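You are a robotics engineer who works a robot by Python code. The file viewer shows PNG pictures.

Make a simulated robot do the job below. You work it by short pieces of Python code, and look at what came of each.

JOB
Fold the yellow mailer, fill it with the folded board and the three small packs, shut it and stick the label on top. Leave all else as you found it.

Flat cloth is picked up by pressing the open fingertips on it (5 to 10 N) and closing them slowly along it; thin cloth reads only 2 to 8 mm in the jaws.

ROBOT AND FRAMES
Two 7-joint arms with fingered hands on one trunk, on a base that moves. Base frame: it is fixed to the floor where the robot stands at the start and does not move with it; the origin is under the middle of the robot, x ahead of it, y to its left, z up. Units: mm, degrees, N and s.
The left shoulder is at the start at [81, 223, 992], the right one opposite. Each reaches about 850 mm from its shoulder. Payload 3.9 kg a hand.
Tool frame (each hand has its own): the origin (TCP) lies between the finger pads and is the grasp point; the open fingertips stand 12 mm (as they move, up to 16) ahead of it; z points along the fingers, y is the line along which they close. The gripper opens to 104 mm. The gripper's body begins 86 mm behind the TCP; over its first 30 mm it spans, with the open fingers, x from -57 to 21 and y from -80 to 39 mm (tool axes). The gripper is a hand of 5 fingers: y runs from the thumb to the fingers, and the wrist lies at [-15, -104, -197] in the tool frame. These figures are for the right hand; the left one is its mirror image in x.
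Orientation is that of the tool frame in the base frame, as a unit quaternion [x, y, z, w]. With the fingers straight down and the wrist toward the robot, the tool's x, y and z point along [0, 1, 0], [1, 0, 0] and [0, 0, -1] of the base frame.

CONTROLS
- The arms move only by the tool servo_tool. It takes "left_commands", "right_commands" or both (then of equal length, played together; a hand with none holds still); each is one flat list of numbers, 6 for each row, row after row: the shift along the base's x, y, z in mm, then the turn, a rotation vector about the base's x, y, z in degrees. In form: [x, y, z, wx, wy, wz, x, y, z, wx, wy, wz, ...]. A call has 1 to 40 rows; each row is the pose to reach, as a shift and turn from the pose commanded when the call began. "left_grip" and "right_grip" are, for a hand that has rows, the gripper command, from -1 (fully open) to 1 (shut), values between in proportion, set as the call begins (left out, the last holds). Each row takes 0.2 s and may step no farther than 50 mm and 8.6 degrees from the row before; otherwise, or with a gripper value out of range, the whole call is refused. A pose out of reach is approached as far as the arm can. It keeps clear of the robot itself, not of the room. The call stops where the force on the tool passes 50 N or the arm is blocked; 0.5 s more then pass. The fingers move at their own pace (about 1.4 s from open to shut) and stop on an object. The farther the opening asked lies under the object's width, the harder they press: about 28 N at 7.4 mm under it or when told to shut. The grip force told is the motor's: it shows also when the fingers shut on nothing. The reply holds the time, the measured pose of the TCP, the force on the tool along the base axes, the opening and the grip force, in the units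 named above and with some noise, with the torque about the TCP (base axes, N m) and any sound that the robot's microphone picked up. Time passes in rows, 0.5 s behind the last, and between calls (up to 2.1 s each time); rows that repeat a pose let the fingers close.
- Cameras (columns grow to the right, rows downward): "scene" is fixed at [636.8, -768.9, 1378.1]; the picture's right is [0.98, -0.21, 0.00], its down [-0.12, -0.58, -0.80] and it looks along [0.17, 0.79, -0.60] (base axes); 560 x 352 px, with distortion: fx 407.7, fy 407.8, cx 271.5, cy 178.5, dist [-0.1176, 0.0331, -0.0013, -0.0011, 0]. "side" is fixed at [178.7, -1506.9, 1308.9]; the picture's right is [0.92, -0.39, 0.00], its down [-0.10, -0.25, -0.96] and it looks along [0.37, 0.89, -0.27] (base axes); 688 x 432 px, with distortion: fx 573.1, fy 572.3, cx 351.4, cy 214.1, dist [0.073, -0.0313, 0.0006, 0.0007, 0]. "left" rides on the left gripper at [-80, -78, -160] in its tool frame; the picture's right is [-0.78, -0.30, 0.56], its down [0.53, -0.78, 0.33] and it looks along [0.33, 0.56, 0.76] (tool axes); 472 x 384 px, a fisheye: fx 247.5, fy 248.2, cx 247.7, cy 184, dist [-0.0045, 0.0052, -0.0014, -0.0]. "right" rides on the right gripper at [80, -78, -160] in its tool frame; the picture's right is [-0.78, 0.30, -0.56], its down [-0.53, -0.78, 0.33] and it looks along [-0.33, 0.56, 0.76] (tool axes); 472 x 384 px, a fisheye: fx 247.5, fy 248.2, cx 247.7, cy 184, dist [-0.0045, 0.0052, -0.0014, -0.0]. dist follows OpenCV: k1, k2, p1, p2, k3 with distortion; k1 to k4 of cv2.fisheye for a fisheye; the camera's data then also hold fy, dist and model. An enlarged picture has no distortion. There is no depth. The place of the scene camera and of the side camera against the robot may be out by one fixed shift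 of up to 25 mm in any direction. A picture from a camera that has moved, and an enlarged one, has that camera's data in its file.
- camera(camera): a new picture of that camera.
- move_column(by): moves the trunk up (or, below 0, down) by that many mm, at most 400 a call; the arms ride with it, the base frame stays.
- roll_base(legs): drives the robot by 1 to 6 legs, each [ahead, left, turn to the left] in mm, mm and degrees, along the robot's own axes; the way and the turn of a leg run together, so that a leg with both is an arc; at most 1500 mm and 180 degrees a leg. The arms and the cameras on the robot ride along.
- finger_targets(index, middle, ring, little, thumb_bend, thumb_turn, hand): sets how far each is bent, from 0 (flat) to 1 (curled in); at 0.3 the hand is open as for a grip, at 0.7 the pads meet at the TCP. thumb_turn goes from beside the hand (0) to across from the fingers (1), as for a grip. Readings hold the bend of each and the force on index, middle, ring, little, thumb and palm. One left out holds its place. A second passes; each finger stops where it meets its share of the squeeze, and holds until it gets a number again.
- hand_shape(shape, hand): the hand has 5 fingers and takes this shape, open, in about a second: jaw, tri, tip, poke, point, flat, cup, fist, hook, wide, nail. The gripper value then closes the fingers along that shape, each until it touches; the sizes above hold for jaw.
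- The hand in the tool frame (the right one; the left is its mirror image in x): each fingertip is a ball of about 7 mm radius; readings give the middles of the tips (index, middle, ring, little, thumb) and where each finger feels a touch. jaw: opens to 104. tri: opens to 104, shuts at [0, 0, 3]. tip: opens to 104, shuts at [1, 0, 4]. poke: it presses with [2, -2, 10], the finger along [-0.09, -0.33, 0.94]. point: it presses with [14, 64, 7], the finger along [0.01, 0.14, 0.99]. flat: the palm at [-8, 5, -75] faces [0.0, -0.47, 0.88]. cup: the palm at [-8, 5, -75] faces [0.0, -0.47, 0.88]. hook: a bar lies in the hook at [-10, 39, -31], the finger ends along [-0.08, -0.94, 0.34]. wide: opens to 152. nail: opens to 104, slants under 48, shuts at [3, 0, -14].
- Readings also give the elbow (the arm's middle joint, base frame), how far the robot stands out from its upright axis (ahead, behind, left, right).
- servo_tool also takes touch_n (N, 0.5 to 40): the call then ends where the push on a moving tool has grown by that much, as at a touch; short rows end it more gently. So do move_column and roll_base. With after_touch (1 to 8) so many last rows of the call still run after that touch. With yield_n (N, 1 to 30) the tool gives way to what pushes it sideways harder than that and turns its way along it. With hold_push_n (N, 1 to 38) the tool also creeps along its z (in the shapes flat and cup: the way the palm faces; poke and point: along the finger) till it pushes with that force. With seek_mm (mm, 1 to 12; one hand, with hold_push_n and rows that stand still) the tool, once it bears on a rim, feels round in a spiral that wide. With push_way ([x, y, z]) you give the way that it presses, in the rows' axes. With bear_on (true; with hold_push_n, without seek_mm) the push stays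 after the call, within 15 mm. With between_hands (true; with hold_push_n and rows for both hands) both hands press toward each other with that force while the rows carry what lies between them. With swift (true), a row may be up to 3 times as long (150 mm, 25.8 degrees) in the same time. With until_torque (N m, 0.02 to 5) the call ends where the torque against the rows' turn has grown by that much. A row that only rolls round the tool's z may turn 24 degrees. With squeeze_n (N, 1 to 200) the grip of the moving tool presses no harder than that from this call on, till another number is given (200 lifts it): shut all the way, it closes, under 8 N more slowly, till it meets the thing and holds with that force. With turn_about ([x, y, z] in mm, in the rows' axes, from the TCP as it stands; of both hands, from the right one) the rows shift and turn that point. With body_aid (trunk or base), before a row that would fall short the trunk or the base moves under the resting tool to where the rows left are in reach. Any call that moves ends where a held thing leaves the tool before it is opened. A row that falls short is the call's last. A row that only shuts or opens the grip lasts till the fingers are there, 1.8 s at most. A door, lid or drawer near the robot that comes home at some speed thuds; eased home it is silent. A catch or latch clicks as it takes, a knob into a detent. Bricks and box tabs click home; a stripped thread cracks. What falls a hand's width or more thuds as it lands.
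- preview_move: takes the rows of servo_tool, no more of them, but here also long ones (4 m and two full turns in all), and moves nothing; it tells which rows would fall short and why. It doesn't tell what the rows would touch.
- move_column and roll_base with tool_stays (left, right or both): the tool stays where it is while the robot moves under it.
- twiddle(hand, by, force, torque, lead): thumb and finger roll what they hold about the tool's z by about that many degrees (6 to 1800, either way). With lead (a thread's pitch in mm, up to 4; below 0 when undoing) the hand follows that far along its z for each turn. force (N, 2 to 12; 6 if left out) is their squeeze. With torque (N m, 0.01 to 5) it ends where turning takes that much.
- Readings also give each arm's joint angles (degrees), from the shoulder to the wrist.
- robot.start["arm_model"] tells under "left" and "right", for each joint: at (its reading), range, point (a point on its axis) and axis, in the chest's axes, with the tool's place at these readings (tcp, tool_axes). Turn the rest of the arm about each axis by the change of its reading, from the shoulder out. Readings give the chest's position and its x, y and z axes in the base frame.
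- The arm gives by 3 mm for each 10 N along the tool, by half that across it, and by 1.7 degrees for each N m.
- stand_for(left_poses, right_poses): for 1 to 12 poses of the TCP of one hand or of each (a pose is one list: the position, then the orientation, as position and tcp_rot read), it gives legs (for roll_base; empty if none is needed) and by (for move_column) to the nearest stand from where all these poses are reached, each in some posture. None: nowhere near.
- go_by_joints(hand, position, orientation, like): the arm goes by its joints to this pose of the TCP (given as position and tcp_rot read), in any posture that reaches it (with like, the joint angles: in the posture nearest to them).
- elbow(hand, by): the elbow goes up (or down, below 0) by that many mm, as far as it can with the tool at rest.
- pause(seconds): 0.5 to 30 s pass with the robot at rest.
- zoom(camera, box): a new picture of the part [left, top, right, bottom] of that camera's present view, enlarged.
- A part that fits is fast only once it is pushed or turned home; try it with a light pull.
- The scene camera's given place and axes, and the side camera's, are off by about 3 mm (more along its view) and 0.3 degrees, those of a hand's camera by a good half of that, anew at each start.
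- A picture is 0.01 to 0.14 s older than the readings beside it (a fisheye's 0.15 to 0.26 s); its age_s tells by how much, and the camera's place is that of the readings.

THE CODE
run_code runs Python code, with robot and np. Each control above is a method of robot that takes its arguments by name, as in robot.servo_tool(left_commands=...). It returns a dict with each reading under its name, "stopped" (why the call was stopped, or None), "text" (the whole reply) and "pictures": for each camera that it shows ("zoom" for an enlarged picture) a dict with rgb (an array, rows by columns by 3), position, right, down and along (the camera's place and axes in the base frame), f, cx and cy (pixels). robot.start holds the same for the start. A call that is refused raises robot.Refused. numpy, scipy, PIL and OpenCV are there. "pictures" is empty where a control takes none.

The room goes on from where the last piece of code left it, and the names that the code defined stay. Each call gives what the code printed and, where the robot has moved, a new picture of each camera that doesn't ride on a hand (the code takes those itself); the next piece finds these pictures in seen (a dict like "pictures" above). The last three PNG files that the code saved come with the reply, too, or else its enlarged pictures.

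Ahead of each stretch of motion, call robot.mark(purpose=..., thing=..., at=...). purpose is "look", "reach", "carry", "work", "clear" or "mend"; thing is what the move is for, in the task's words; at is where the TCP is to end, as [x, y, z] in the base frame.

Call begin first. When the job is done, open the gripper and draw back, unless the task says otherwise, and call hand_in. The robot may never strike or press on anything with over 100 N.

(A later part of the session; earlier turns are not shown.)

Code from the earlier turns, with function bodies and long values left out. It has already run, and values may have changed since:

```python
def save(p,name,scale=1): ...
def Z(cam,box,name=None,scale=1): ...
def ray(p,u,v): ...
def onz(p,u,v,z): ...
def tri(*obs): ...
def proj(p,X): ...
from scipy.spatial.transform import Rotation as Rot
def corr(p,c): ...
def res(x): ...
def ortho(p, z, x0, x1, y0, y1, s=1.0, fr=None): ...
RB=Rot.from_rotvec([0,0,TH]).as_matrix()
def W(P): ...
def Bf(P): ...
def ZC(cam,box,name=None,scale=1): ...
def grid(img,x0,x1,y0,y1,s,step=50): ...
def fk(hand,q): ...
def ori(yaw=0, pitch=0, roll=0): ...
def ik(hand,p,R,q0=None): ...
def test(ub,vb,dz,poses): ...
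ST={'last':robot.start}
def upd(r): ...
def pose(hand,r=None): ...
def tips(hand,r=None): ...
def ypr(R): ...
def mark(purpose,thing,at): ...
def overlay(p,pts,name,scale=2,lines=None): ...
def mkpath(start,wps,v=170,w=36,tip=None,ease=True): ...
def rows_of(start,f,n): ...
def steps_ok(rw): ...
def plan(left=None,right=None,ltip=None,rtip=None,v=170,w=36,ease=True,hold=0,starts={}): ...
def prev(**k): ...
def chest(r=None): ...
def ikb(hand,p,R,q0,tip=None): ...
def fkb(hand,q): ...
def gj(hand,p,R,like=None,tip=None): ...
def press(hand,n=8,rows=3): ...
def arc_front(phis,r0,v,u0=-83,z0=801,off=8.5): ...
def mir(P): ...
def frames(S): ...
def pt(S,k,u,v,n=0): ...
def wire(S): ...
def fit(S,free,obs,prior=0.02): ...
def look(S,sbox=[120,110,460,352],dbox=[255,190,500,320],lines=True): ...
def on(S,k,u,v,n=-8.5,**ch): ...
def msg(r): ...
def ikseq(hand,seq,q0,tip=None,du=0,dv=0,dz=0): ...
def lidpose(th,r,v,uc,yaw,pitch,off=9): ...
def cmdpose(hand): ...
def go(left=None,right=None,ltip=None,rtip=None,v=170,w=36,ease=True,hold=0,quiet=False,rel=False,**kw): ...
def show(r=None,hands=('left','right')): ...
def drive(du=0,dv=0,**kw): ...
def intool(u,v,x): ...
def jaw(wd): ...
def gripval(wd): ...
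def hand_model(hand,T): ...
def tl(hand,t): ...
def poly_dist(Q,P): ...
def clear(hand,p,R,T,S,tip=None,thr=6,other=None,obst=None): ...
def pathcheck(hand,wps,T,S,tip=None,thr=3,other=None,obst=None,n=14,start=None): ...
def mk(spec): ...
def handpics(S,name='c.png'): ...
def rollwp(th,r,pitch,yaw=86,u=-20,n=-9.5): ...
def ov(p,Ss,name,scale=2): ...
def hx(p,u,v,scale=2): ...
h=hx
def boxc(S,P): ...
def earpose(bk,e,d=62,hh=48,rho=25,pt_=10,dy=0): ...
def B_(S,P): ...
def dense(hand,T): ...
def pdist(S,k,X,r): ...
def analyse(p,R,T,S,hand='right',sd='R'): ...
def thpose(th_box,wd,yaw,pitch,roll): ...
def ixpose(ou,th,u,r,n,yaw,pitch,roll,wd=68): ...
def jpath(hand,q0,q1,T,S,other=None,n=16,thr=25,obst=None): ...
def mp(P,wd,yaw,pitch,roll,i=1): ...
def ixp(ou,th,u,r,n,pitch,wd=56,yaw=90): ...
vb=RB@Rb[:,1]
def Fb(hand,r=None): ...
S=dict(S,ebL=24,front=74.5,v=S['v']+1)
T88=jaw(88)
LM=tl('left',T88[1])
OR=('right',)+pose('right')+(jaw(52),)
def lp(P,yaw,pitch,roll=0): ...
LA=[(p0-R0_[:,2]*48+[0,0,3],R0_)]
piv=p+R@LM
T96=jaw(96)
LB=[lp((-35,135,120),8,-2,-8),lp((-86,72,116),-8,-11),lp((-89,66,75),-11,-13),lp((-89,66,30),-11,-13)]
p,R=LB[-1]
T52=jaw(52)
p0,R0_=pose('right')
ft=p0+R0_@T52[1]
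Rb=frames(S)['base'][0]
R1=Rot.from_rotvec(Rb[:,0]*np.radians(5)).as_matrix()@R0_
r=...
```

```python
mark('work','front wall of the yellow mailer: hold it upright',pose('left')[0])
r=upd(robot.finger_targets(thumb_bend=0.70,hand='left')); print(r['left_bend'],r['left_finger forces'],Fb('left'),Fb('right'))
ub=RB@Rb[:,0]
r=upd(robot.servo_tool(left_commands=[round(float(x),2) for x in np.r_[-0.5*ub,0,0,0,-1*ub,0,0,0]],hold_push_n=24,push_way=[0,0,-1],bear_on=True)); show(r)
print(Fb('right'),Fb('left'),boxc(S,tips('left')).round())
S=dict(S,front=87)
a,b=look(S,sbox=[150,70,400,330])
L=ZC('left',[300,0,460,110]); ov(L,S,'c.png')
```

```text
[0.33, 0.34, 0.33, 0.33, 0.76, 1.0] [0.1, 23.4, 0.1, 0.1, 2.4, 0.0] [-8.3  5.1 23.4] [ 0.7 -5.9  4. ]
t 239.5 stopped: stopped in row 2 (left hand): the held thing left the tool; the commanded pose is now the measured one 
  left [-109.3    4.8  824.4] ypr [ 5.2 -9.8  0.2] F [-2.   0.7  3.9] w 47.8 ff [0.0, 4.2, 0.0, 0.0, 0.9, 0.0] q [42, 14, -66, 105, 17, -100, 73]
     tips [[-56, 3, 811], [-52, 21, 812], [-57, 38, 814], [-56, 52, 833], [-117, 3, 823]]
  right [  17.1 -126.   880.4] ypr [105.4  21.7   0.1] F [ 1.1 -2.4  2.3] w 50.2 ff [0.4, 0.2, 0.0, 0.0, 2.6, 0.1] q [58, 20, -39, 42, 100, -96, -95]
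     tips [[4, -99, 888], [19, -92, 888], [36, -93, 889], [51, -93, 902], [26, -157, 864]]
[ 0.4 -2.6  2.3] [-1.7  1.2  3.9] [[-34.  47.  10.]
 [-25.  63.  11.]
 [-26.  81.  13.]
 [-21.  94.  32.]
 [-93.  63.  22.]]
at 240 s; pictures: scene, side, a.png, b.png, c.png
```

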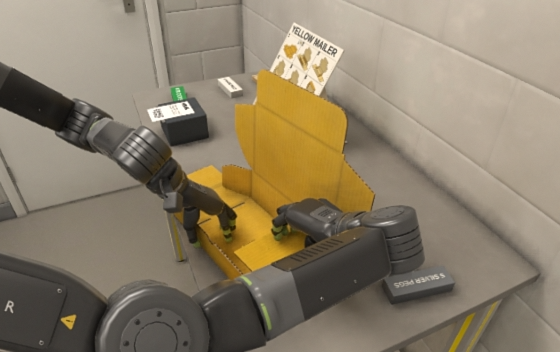

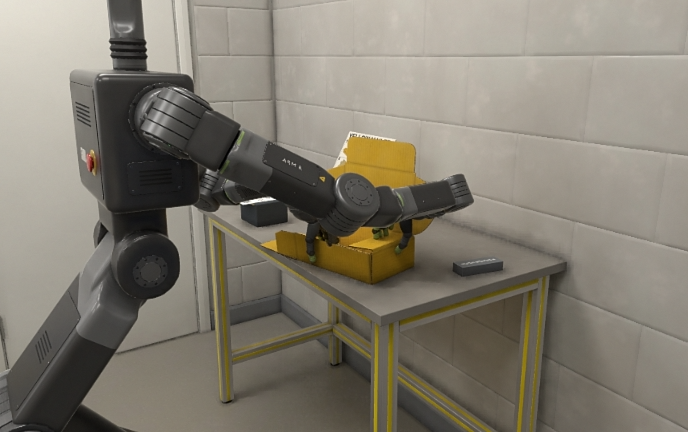

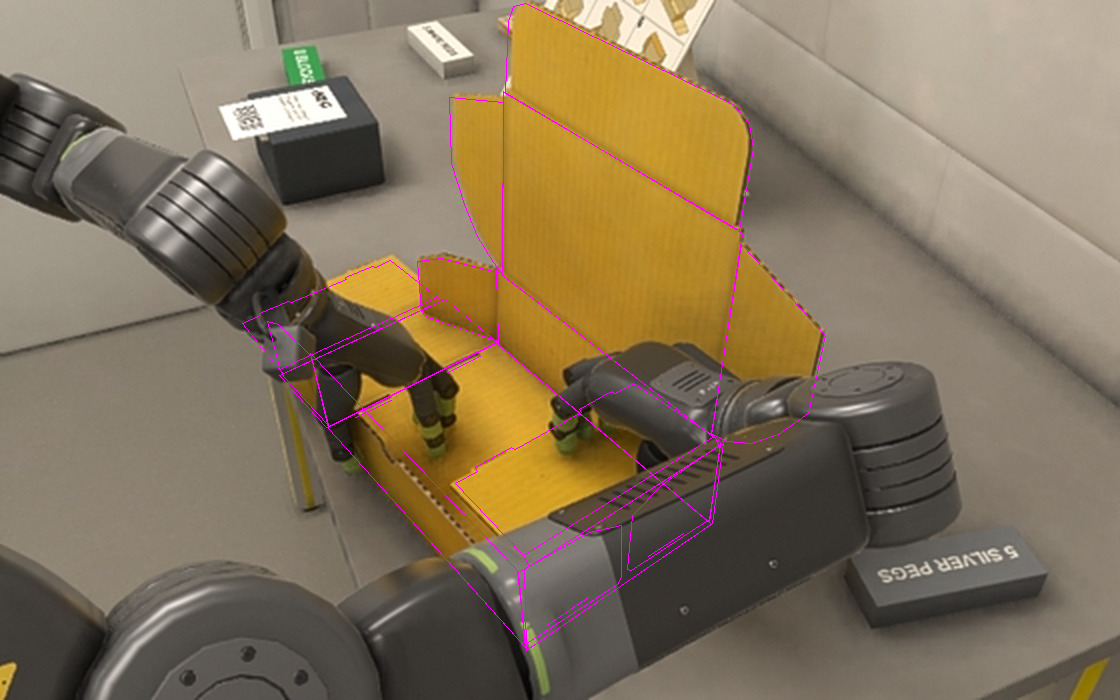

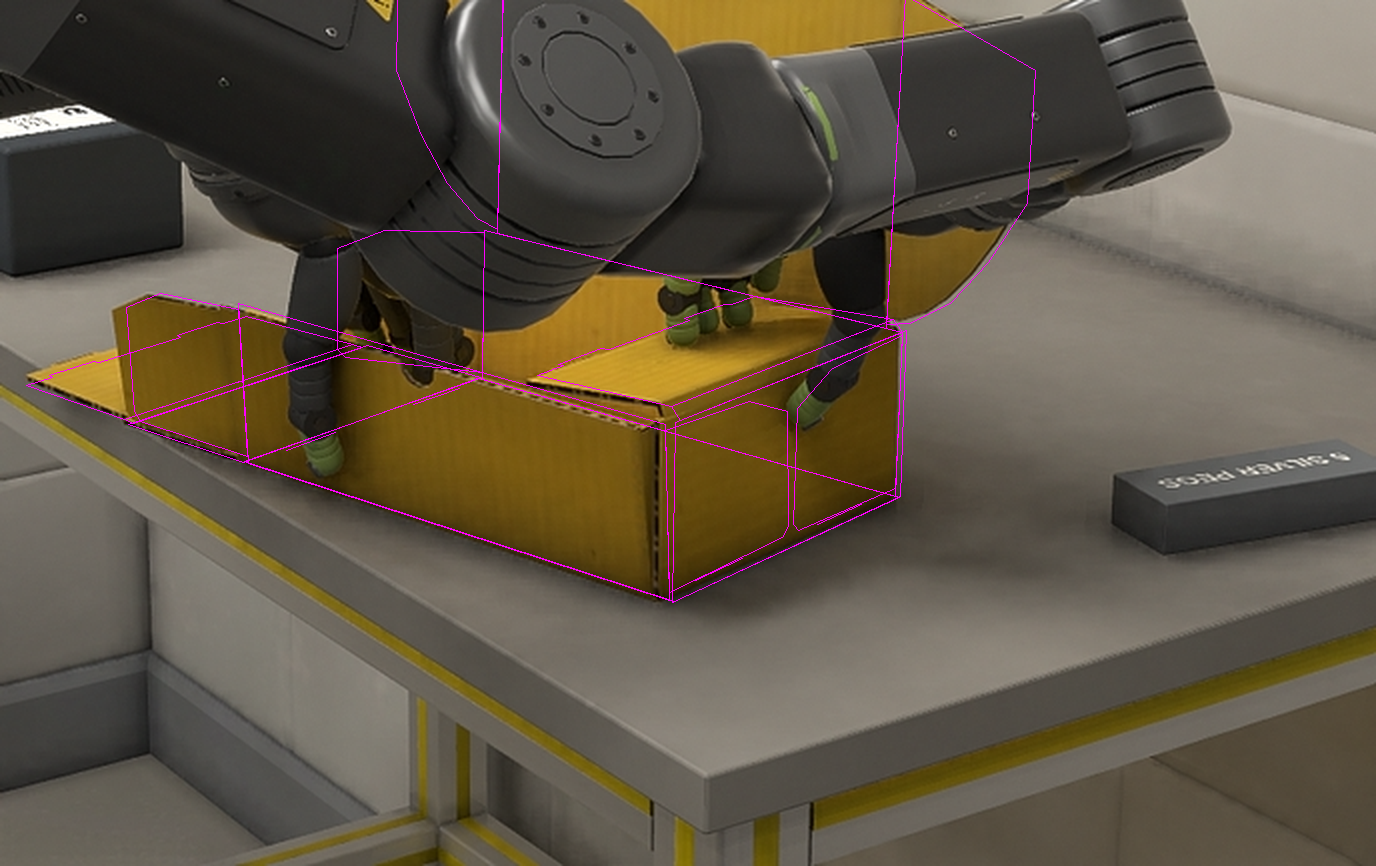

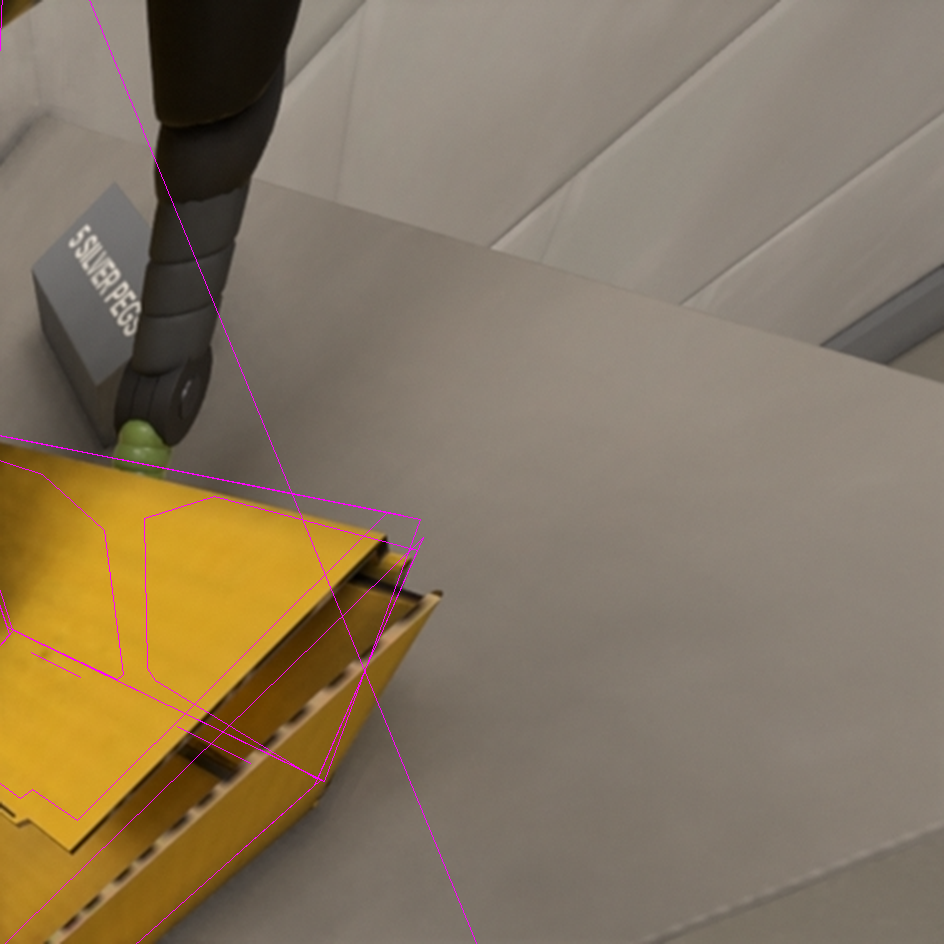

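```python
for i in range(3):
    r=upd(robot.servo_tool(left_commands=[0,0,-2,0,0,0,0,0,-4,0,0,0,0,0,-4,0,0,0],hold_push_n=22,push_way=[0,0,-1],bear_on=True))
    print(r['stopped'],Fb('left'),Fb('right'),r['left_finger forces'])
    if not r['stopped']: break
r=upd(robot.servo_tool(right_commands=[0]*6*3,hold_push_n=7,push_way=[float(x) for x in vb],bear_on=True)); show(r)
print(Fb('right'),Fb('left'),boxc(S,tips('left')).round(),boxc(S,tips('right')).round(),r['left_bend'])
a,b=look(S,sbox=[150,70,400,330])
L2,R2=handpics(S)
```

```text
None [-5.4  3.2 21.2] [ 1.5 -5.7  3.1] [0.0, 20.3, 0.1, 0.0, 0.5, 0.1]
t 241.6 stopped: stopped in row 3 (left hand): the held thing left the tool; the commanded pose is now the measured one 
  left [-108.6    5.2  821.7] ypr [ 5.4 -8.   0.2] F [-5.3  2.1 20.9] w 47.9 ff [0.3, 19.8, 0.0, 0.0, 0.4, 0.0] q [41, 14, -67, 105, 15, -98, 73]
     tips [[-55, 4, 810], [-51, 21, 812], [-56, 39, 813], [-56, 53, 832], [-117, 2, 820]]
  right [  15.3 -123.8  881.7] ypr [105.4  21.5  -0.3] F [ 3.  -4.6  1.5] w 52.0 ff [0.5, 0.4, 0.0, 0.1, 3.7, 0.1] q [58, 20, -39, 43, 100, -95, -95]
     tips [[2, -97, 889], [17, -91, 890], [34, -91, 890], [49, -91, 903], [26, -158, 865]]
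[ 1.6 -5.2  1.5] [-4.5  3.4 20.9] [[-33.  47.   9.]
 [-25.  63.  11.]
 [-25.  81.  12.]
 [-21.  95.  31.]
 [-93.  62.  19.]] [[  -5.  -65.   88.]
 [  11.  -64.   89.]
 [  27.  -68.   89.]
 [  42.  -72.  102.]
 [   2. -131.   64.]] [0.33, 0.3, 0.33, 0.33, 0.73, 1.0]
at 242 s; pictures: scene, side, a.png, b.png, c.png
```

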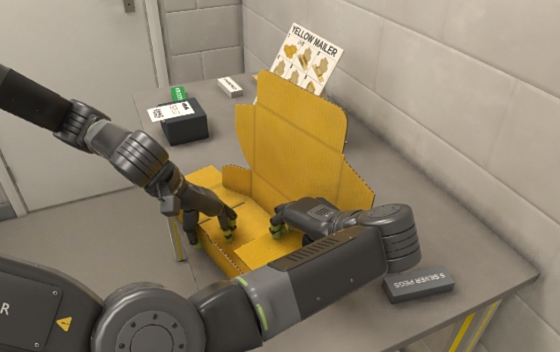

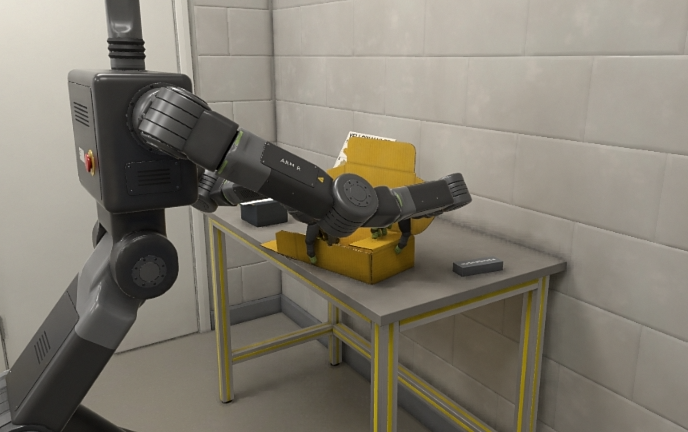

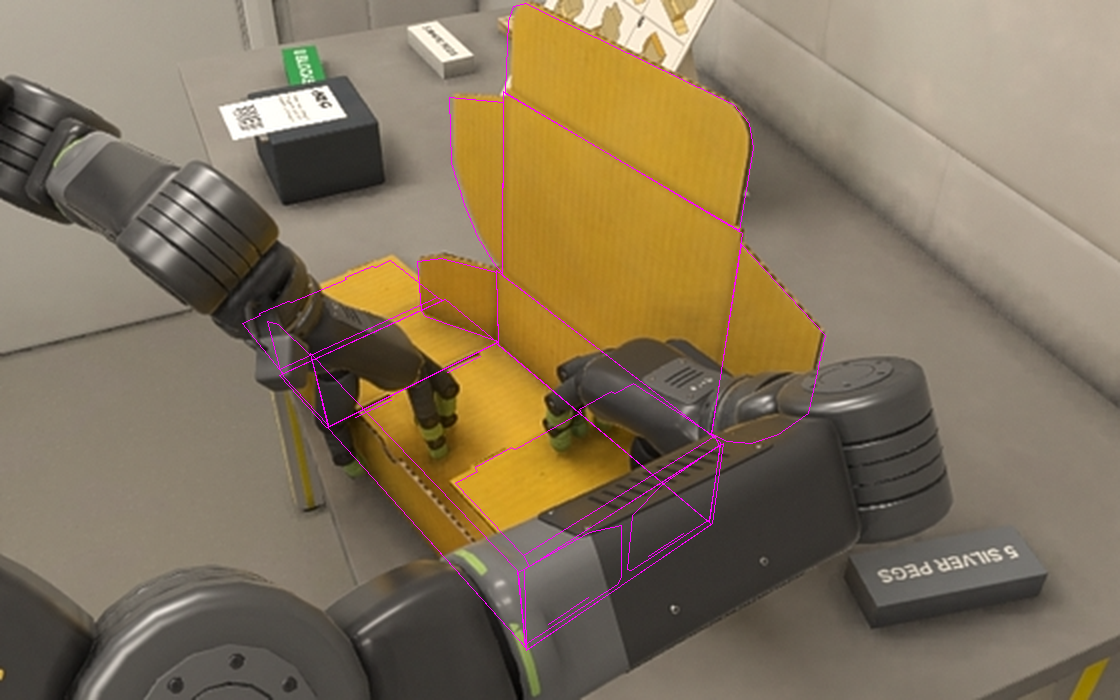

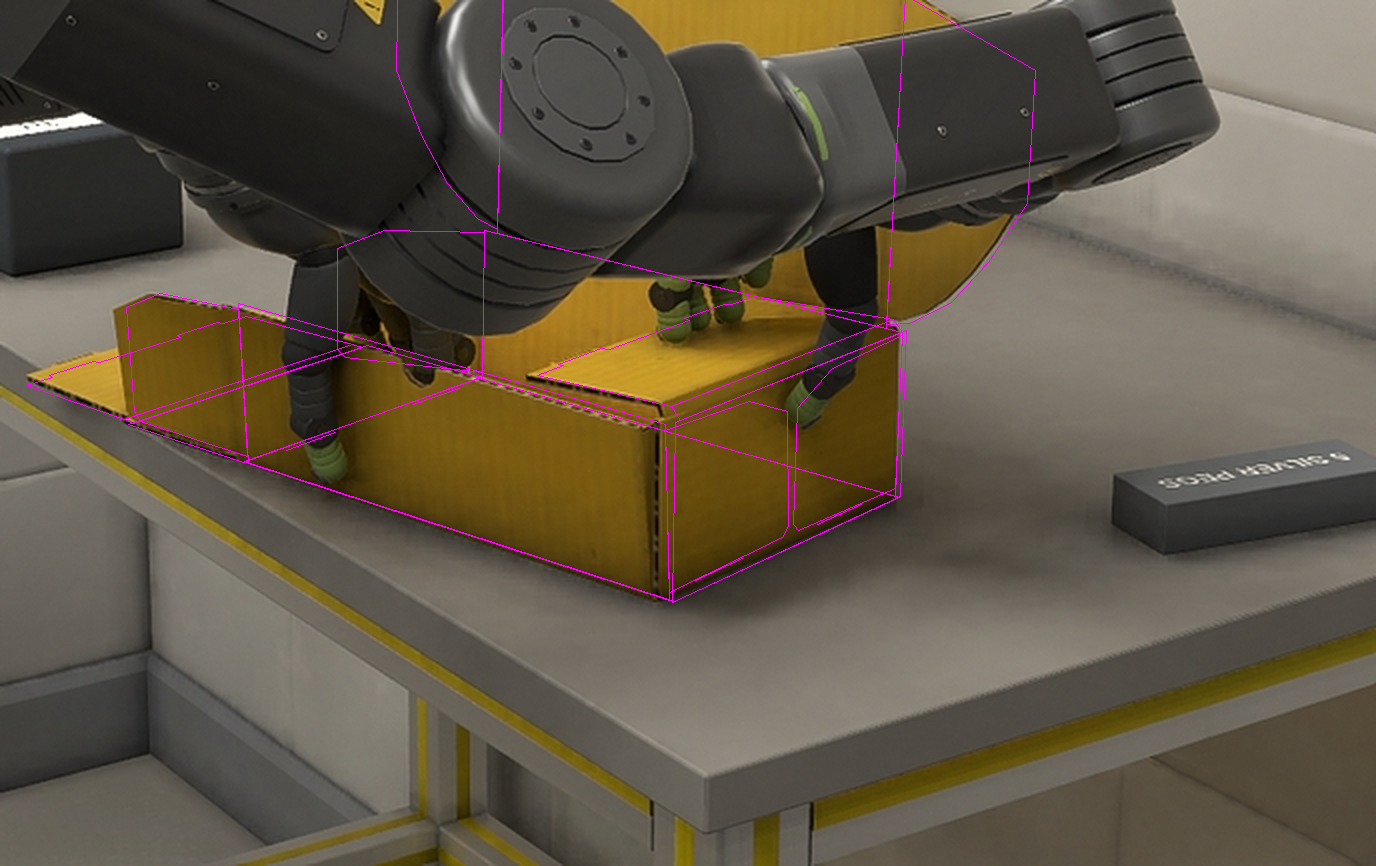

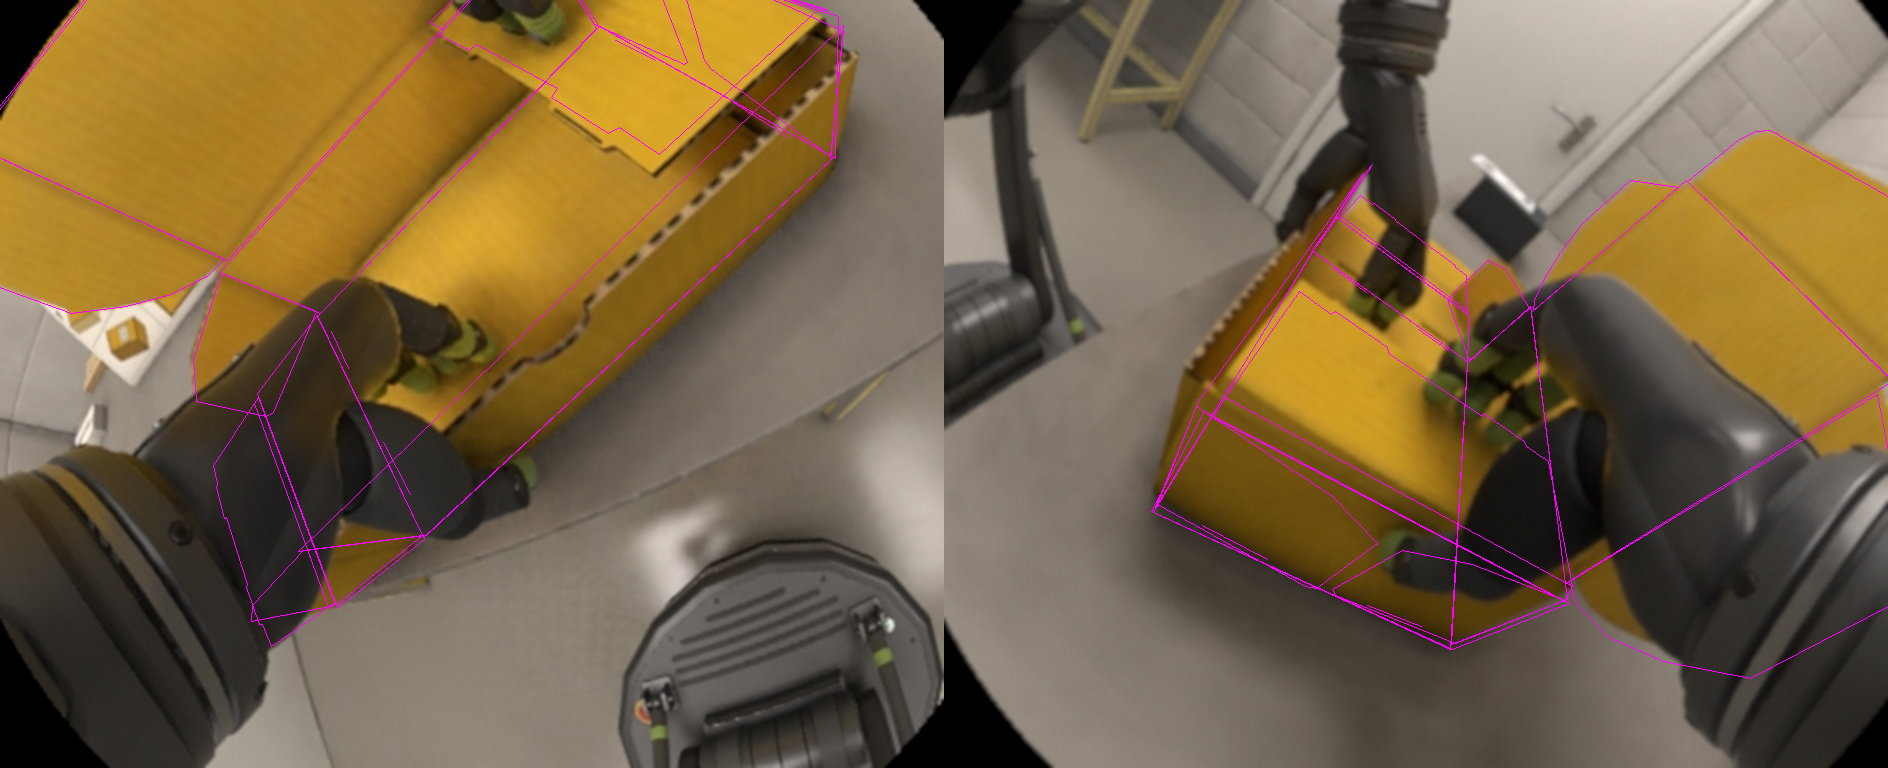

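```python
print([l for l in ST['last']['text'].split('\n') if 'press' in l or 'mean' in l])
print(cmdpose('left')[0],pose('left')[0],cmdpose('right')[0],pose('right')[0])
obs=[(h(b,656,598),'outR',(-82.5,-128,-1)),(h(b,894,492),'outR',(82.5,-128,-1)),(h(b,28,379),'inL',(-76,289.5,0)),(h(b,113,308),'efL',(-142,203,0)),(h(b,644,430),'front',(-160,-125.5,0)),(h(b,528,376),'inR',(-76,-289.5,0)),(h(b,661,420),'outR',(-82.5,-207,0)),
(h(a,824,331),'wR',(288,-187,0)),(h(a,454,94),'wL',(288,187,0)),(h(a,741,226),'lid',(319,-117,0)),(h(a,392,256),'inL',(76,289.5,0)),(h(a,499,268),'back',(159,125.5,0)),(h(a,452,483),'inR',(-76,-289.5,0)),
(h(L2,856,52),'front',(-160,-125.5,0)),(h(L2,654,173),'inR',(-76,-289.5,0)),(h(L2,829,168),'base',(-81.5,-128,0)),(h(R2,1184-944,369),'front',(-160,-125.5,0)),(h(R2,1156-944,497),'base',(-81.5,-128,0))]
S1=fit(S,['u','v','yaw','back','lid','front','outR','rollR'],obs)
```

```text
['left_mean force: [-5.55, 1.03, 20.89]', 'left_still pressing with: 22', 'right_mean force: [3.78, -3.98, 1.49]']
[-110.8    6.   810. ] [-108.6    5.2  821.7] [  15.3 -123.8  881.7] [  15.3 -123.8  881.7]
rms 0.98 {'u': -11.9, 'v': -27.2, 'yaw': 14.5, 'front': 81.9, 'back': 87.0, 'lid': -0.2, 'z': 0, 'tuck': -2, 'wR': 1.6, 'ebR': 90, 'efR': 87.2, 'outR': 88.6, 'rollR': 96.1, 'ebL': 24, 'tilt': 0, 'roll': 0}
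at 242 s; pictures: scene, side
```

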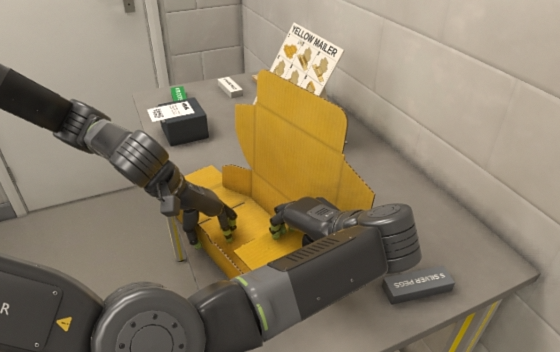

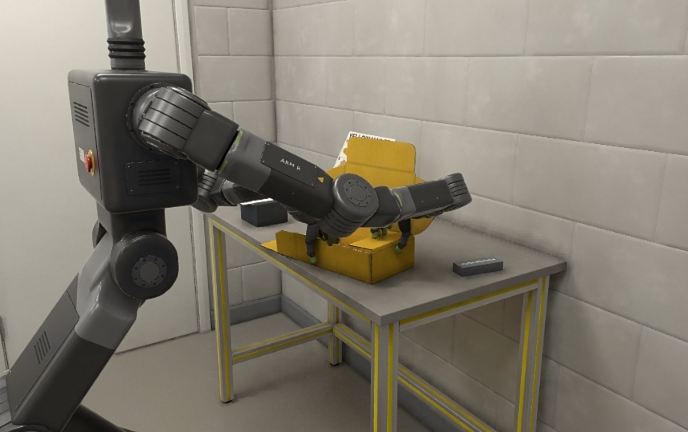

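```python
S=S1; Rb=frames(S)['base'][0]; vb=RB@Rb[:,1]; ub=RB@Rb[:,0]
def keep(hand,n,way,rows=2):
    for i in range(3):
        r=upd(robot.servo_tool(**{hand+'_commands':[0]*6*rows},hold_push_n=n,push_way=[float(x) for x in way],bear_on=True))
        if not r['stopped']: break
        print(r['stopped'])
    return r
r=keep('right',6,vb)
r=upd(robot.finger_targets(thumb_bend=0.725,hand='left')); print(r['left_bend'],r['left_finger forces'],Fb('left'),Fb('right'))
r=keep('left',24,[0,0,-1]); show(r); print(Fb('left'),Fb('right'))
S=dict(S,front=88)
a,b=look(S,sbox=[150,70,400,330])
L=ZC('left',[340,0,460,110]); ov(L,S,'c.png')
```

```text
[0.31, 0.29, 0.33, 0.33, 0.75, 1.0] [2.3, 17.2, 0.0, 0.1, 9.7, 0.0] [-9.   4.3 20.5] [ 1.2 -4.8  0.7]
t 244.1 stopped: None 
  left [-111.4    4.9  819.4] ypr [ 5.  -7.9 -0. ] F [-10.3   2.5  21.8] w 41.2 ff [2.7, 17.9, 0.0, 0.1, 10.0, 0.1] q [41, 14, -67, 105, 15, -98, 73]
     tips [[-56, 3, 808], [-52, 22, 811], [-59, 38, 811], [-59, 52, 830], [-112, 3, 819]]
  right [  13.6 -123.3  882. ] ypr [105.3  21.4  -0.4] F [ 3.1 -4.2  0.3] w 52.1 ff [0.6, 0.1, 0.0, 0.1, 5.0, 0.1] q [58, 20, -39, 43, 100, -95, -94]
     tips [[1, -97, 889], [16, -90, 890], [32, -91, 890], [48, -91, 904], [24, -157, 866]]
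[-9.4  5.  21.8] [ 1.9 -4.9  0.3]
at 244 s; pictures: scene, side, a.png, b.png, c.png
```

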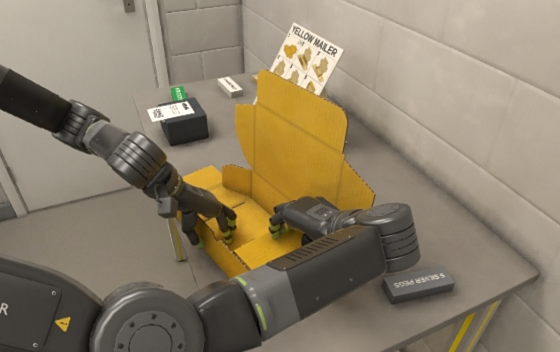

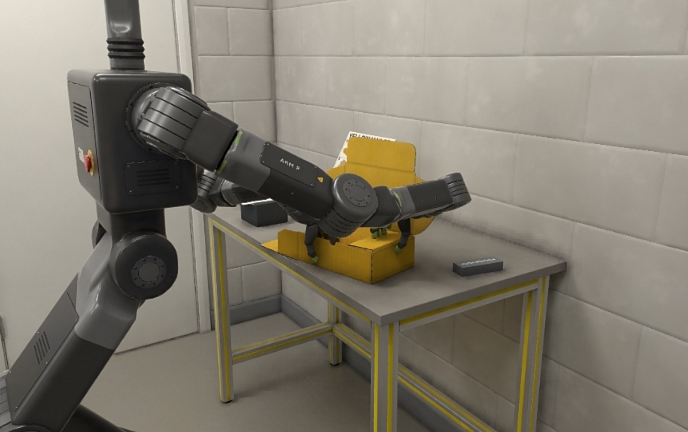

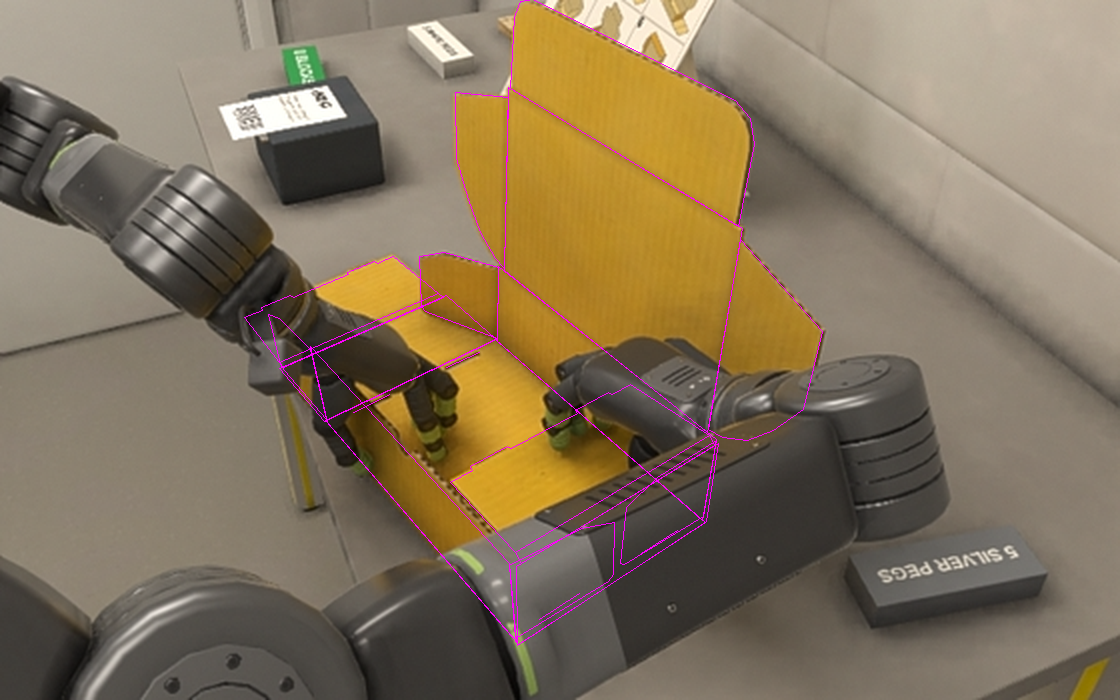

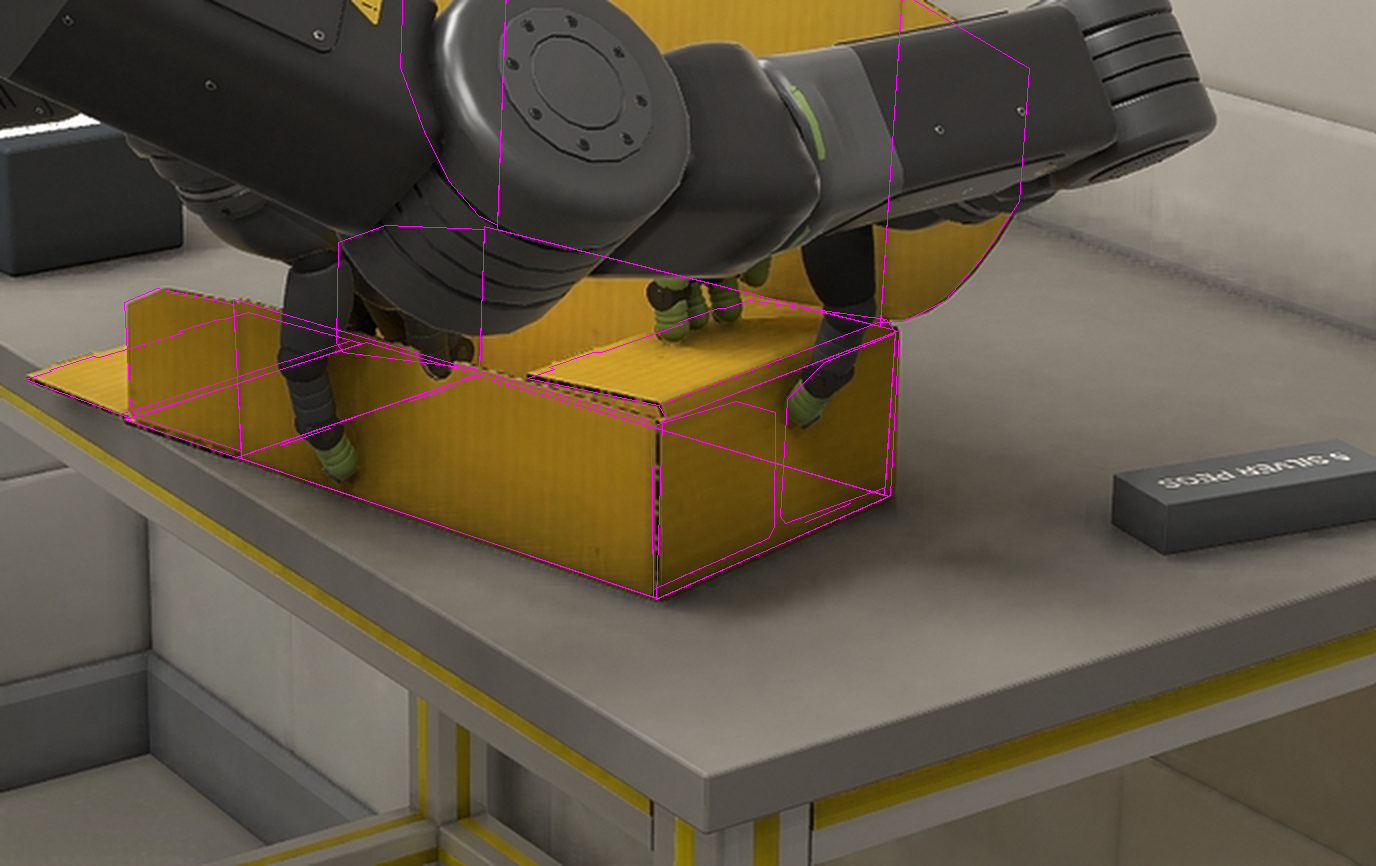

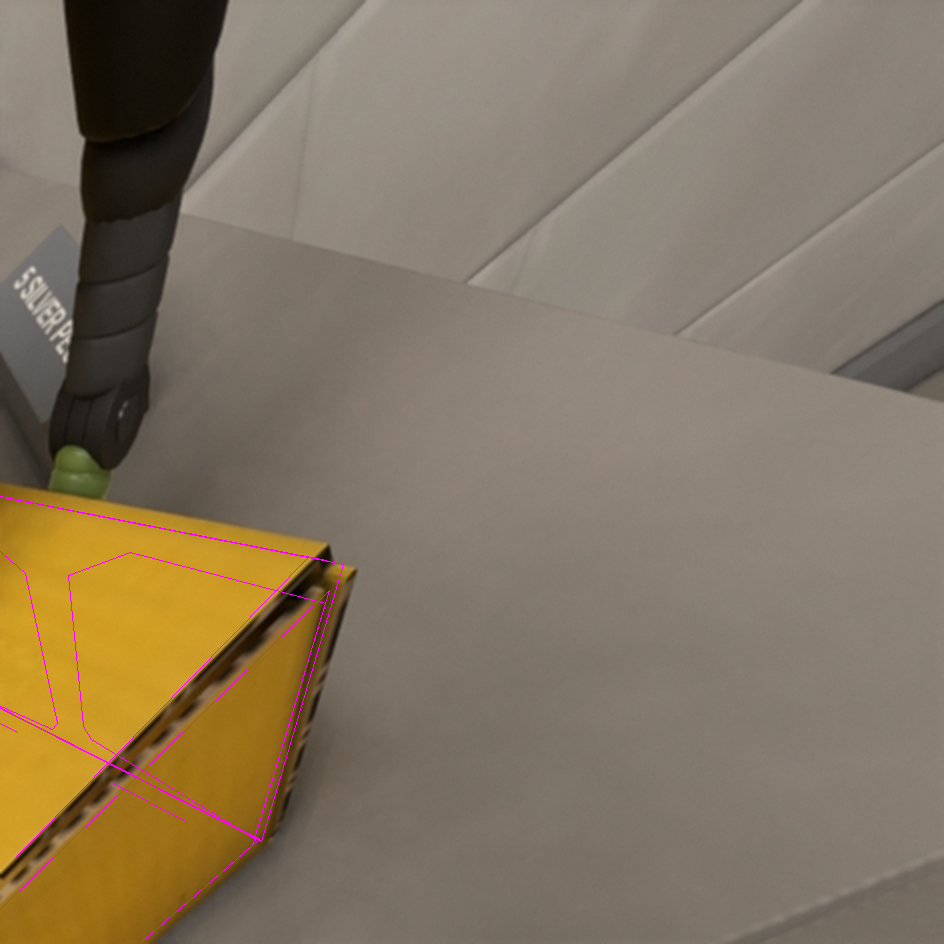

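```python
r=upd(robot.finger_targets(thumb_bend=0.705,hand='left')); print(r['left_bend'],r['left_finger forces'],Fb('left'),Fb('right'))
r=keep('left',24,[0,0,-1]); show(r); print(Fb('left'),Fb('right'),boxc(S,tips('left')).round(),r['left_bend'])
a,b=look(S,sbox=[150,70,400,330])
L=ZC('left',[360,40,440,120]); ov(L,S,'c.png')
```

```text
[0.33, 0.3, 0.33, 0.33, 0.71, 1.0] [19.3, 1.6, 0.0, 0.0, 0.1, 0.0] [-5.6  2.4 21.1] [ 0.9 -5.4  1. ]
t 245.9 stopped: None 
  left [-108.1    3.7  819.3] ypr [ 4.8 -7.8 -0.7] F [-5.8 -0.4 22.6] w 47.8 ff [24.1, 0.1, 0.1, 0.0, 0.0, 0.0] q [41, 15, -67, 105, 15, -97, 73]
     tips [[-53, 4, 808], [-50, 21, 811], [-56, 37, 811], [-55, 51, 830], [-117, 2, 817]]
  right [  13.8 -123.1  882. ] ypr [105.3  21.5  -0.3] F [ 2.9 -5.   1.2] w 52.1 ff [0.4, 0.1, 0.1, 0.1, 5.2, 0.0] q [58, 20, -39, 43, 100, -95, -94]
     tips [[1, -96, 889], [16, -90, 890], [32, -91, 890], [48, -91, 903], [25, -158, 865]]
[-5.7  1.1 22.6] [ 1.5 -5.5  1.2] [[-32.  41.   7.]
 [-25.  56.  10.]
 [-26.  73.  10.]
 [-22.  87.  29.]
 [-94.  54.  16.]] [0.33, 0.3, 0.33, 0.33, 0.71, 1.0]
at 246 s; pictures: scene, side, a.png, b.png, c.png
```

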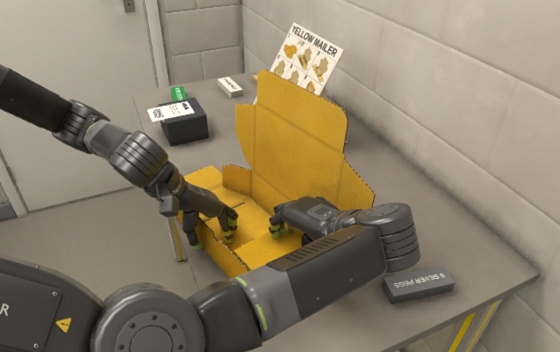

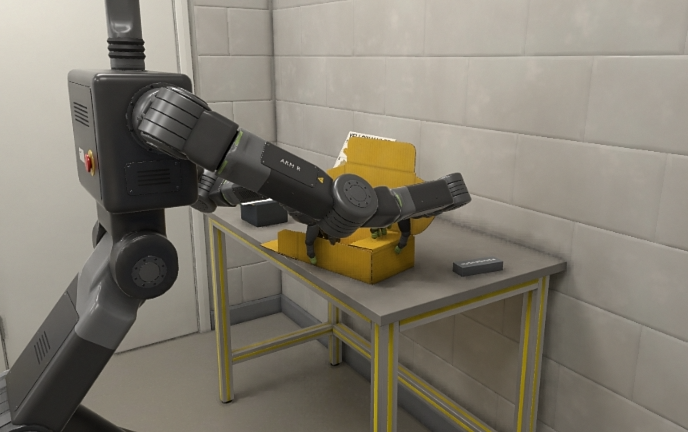

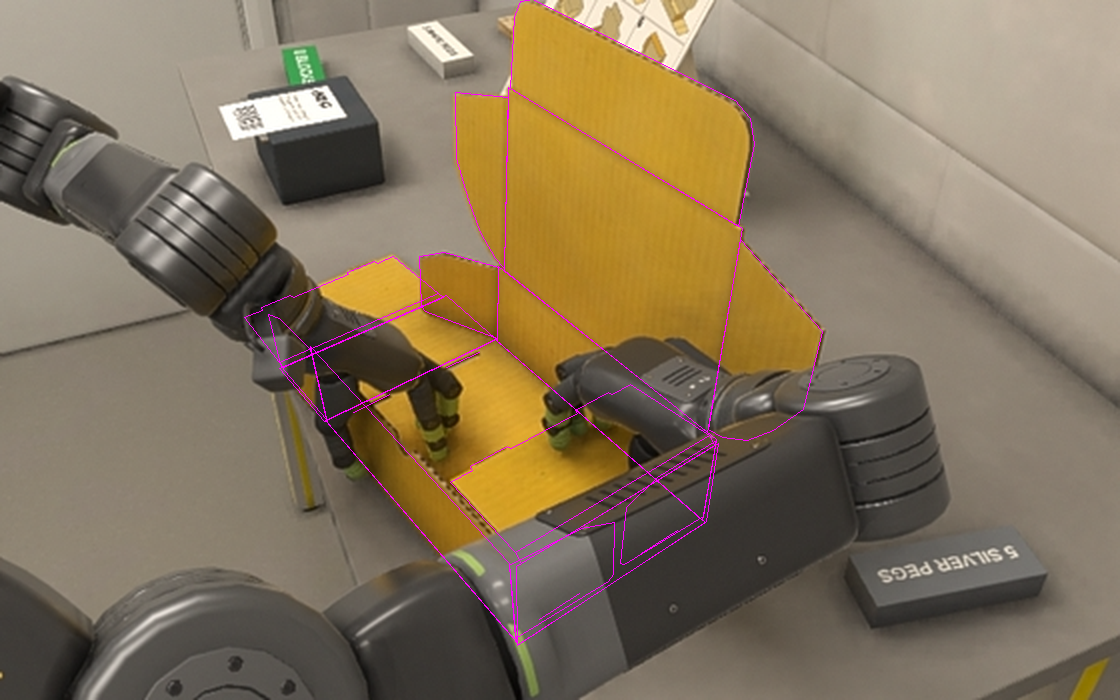

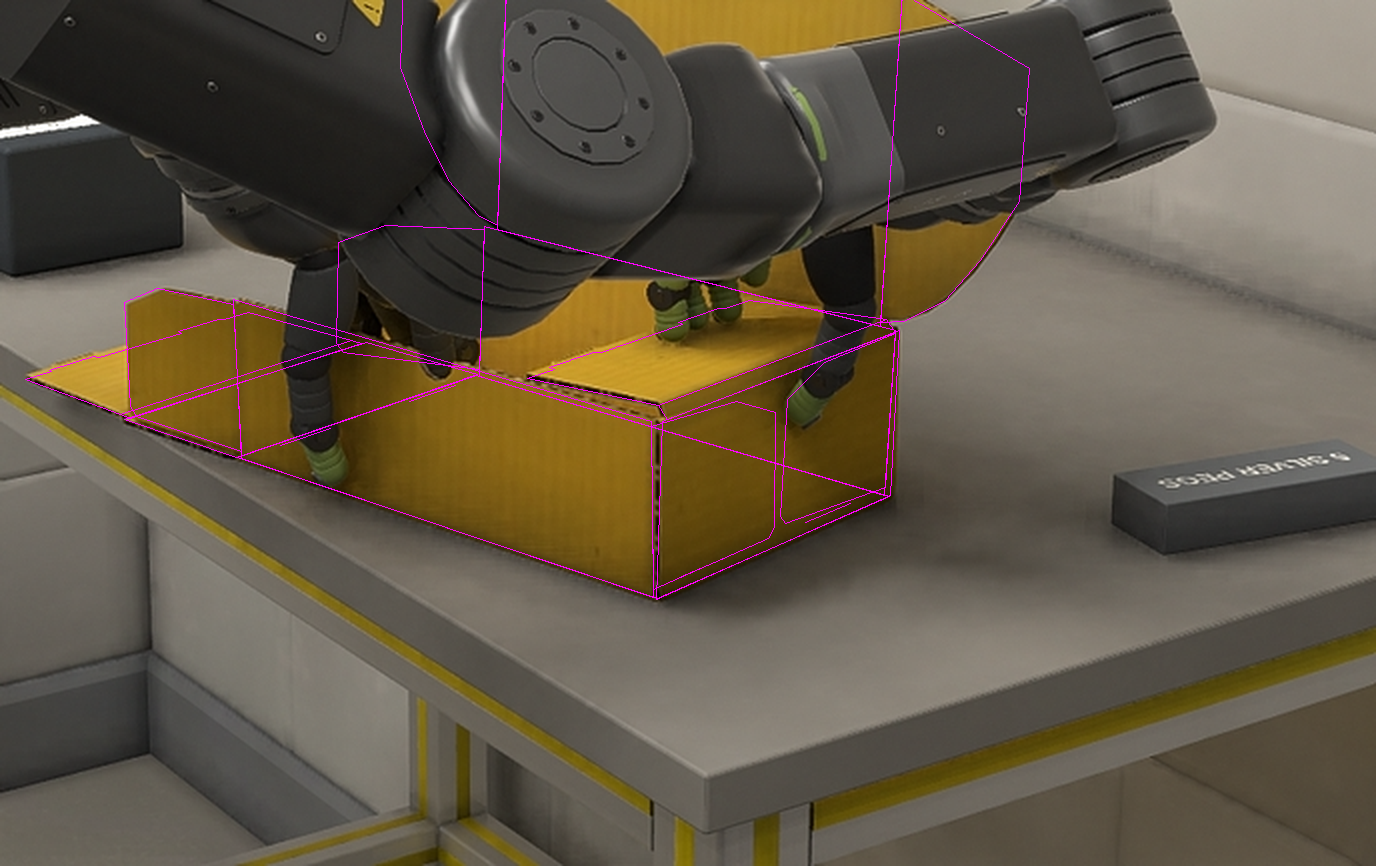

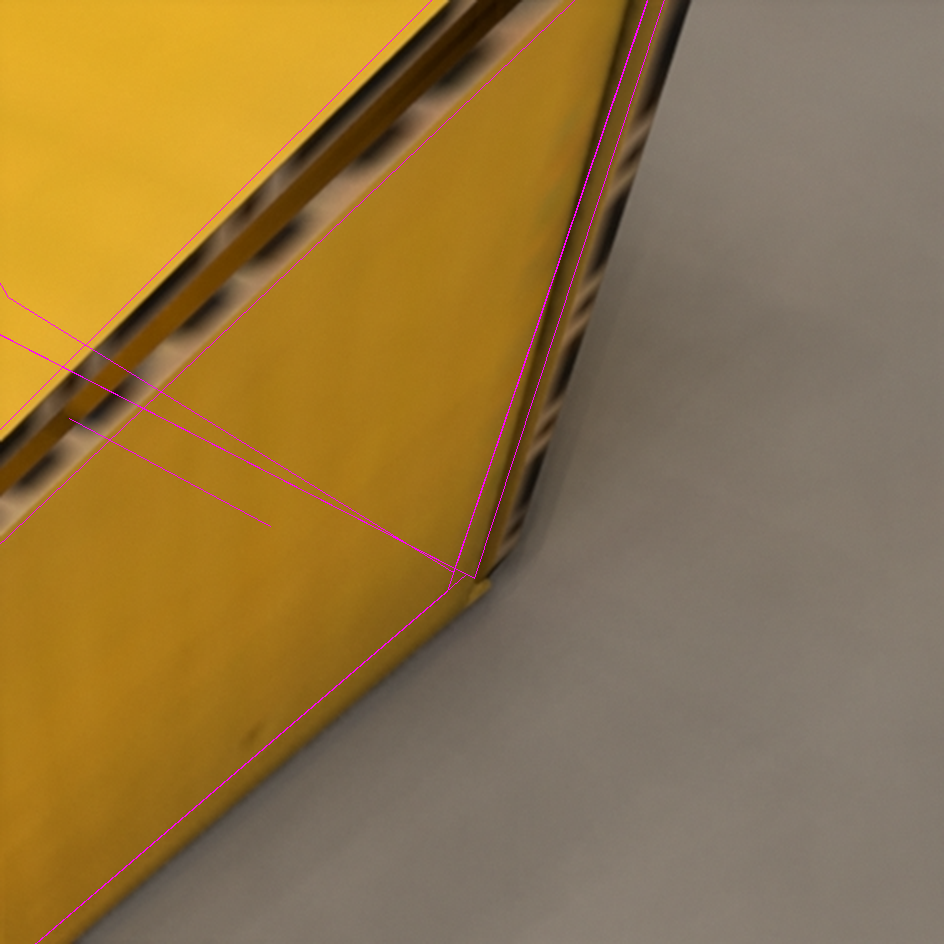

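```python
S=dict(S,front=91,outR=90)
p0,R0_=pose('right'); TH=R0_.T@(tips('right')[4]-p0); th0=p0+R0_@TH; print(TH.round(1),boxc(S,th0).round(1))
def rx(a): return Rot.from_rotvec(Rb[:,0]*np.radians(a)).as_matrix()
G=[(th0+[0,0,-6],rx(-9)@R0_),(th0+[0,0,-13],rx(-18)@R0_)]
mark('work','right inner wall of the yellow mailer: roll it in',G[-1][0]-G[-1][1]@TH)
r=go(right=G,rtip=TH,v=12,w=9,rel=True,hold=1,hold_push_n=6.5,push_way=[float(x) for x in vb],bear_on=True); msg(r)
print(Fb('left'),Fb('right'),boxc(S,tips('right')).round(),r['right_bend'],r['left_finger forces'])
S=dict(S,rollR=126)
a,b=look(S,sbox=[150,70,400,330])
L=ZC('left',[290,0,450,110]); ov(L,S,'c.png')
```

```text
[ -1.8 -40.6   1.9] [   3.3 -136.3   64.4]
t 249.0 stopped: None 
  right [  14.9 -119.7  859.1] ypr [105.3   3.3   0.1] F [ 1.3 -5.   4. ] w 52.1 ff [1.2, 0.0, 0.0, 0.0, 4.7, 0.0] q [58, 21, -46, 55, 88, -89, -84]
     tips [[2, -92, 857], [17, -86, 857], [33, -86, 859], [48, -82, 872], [25, -157, 854]]
['left_touch: [[-8.1, 60.3, 7.6], [10.1, 62.2, 7.7], -, -, -]', 'right_touch: [[5.7, 26.9, 9.0], -, -, -, [0.8, -34.0, 3.2]]']
[-6.6  0.5 23. ] [-0.  -5.2  4. ] [[  -3.  -66.   56.]
 [  13.  -64.   56.]
 [  29.  -68.   58.]
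 [  44.  -68.   71.]
 [   4. -135.   53.]] [0.52, 0.51, 0.55, 0.56, 0.5, 1.0] [22.3, 1.0, 0.0, 0.0, 0.1, 0.1]
at 249 s; pictures: scene, side, a.png, b.png, c.png
```

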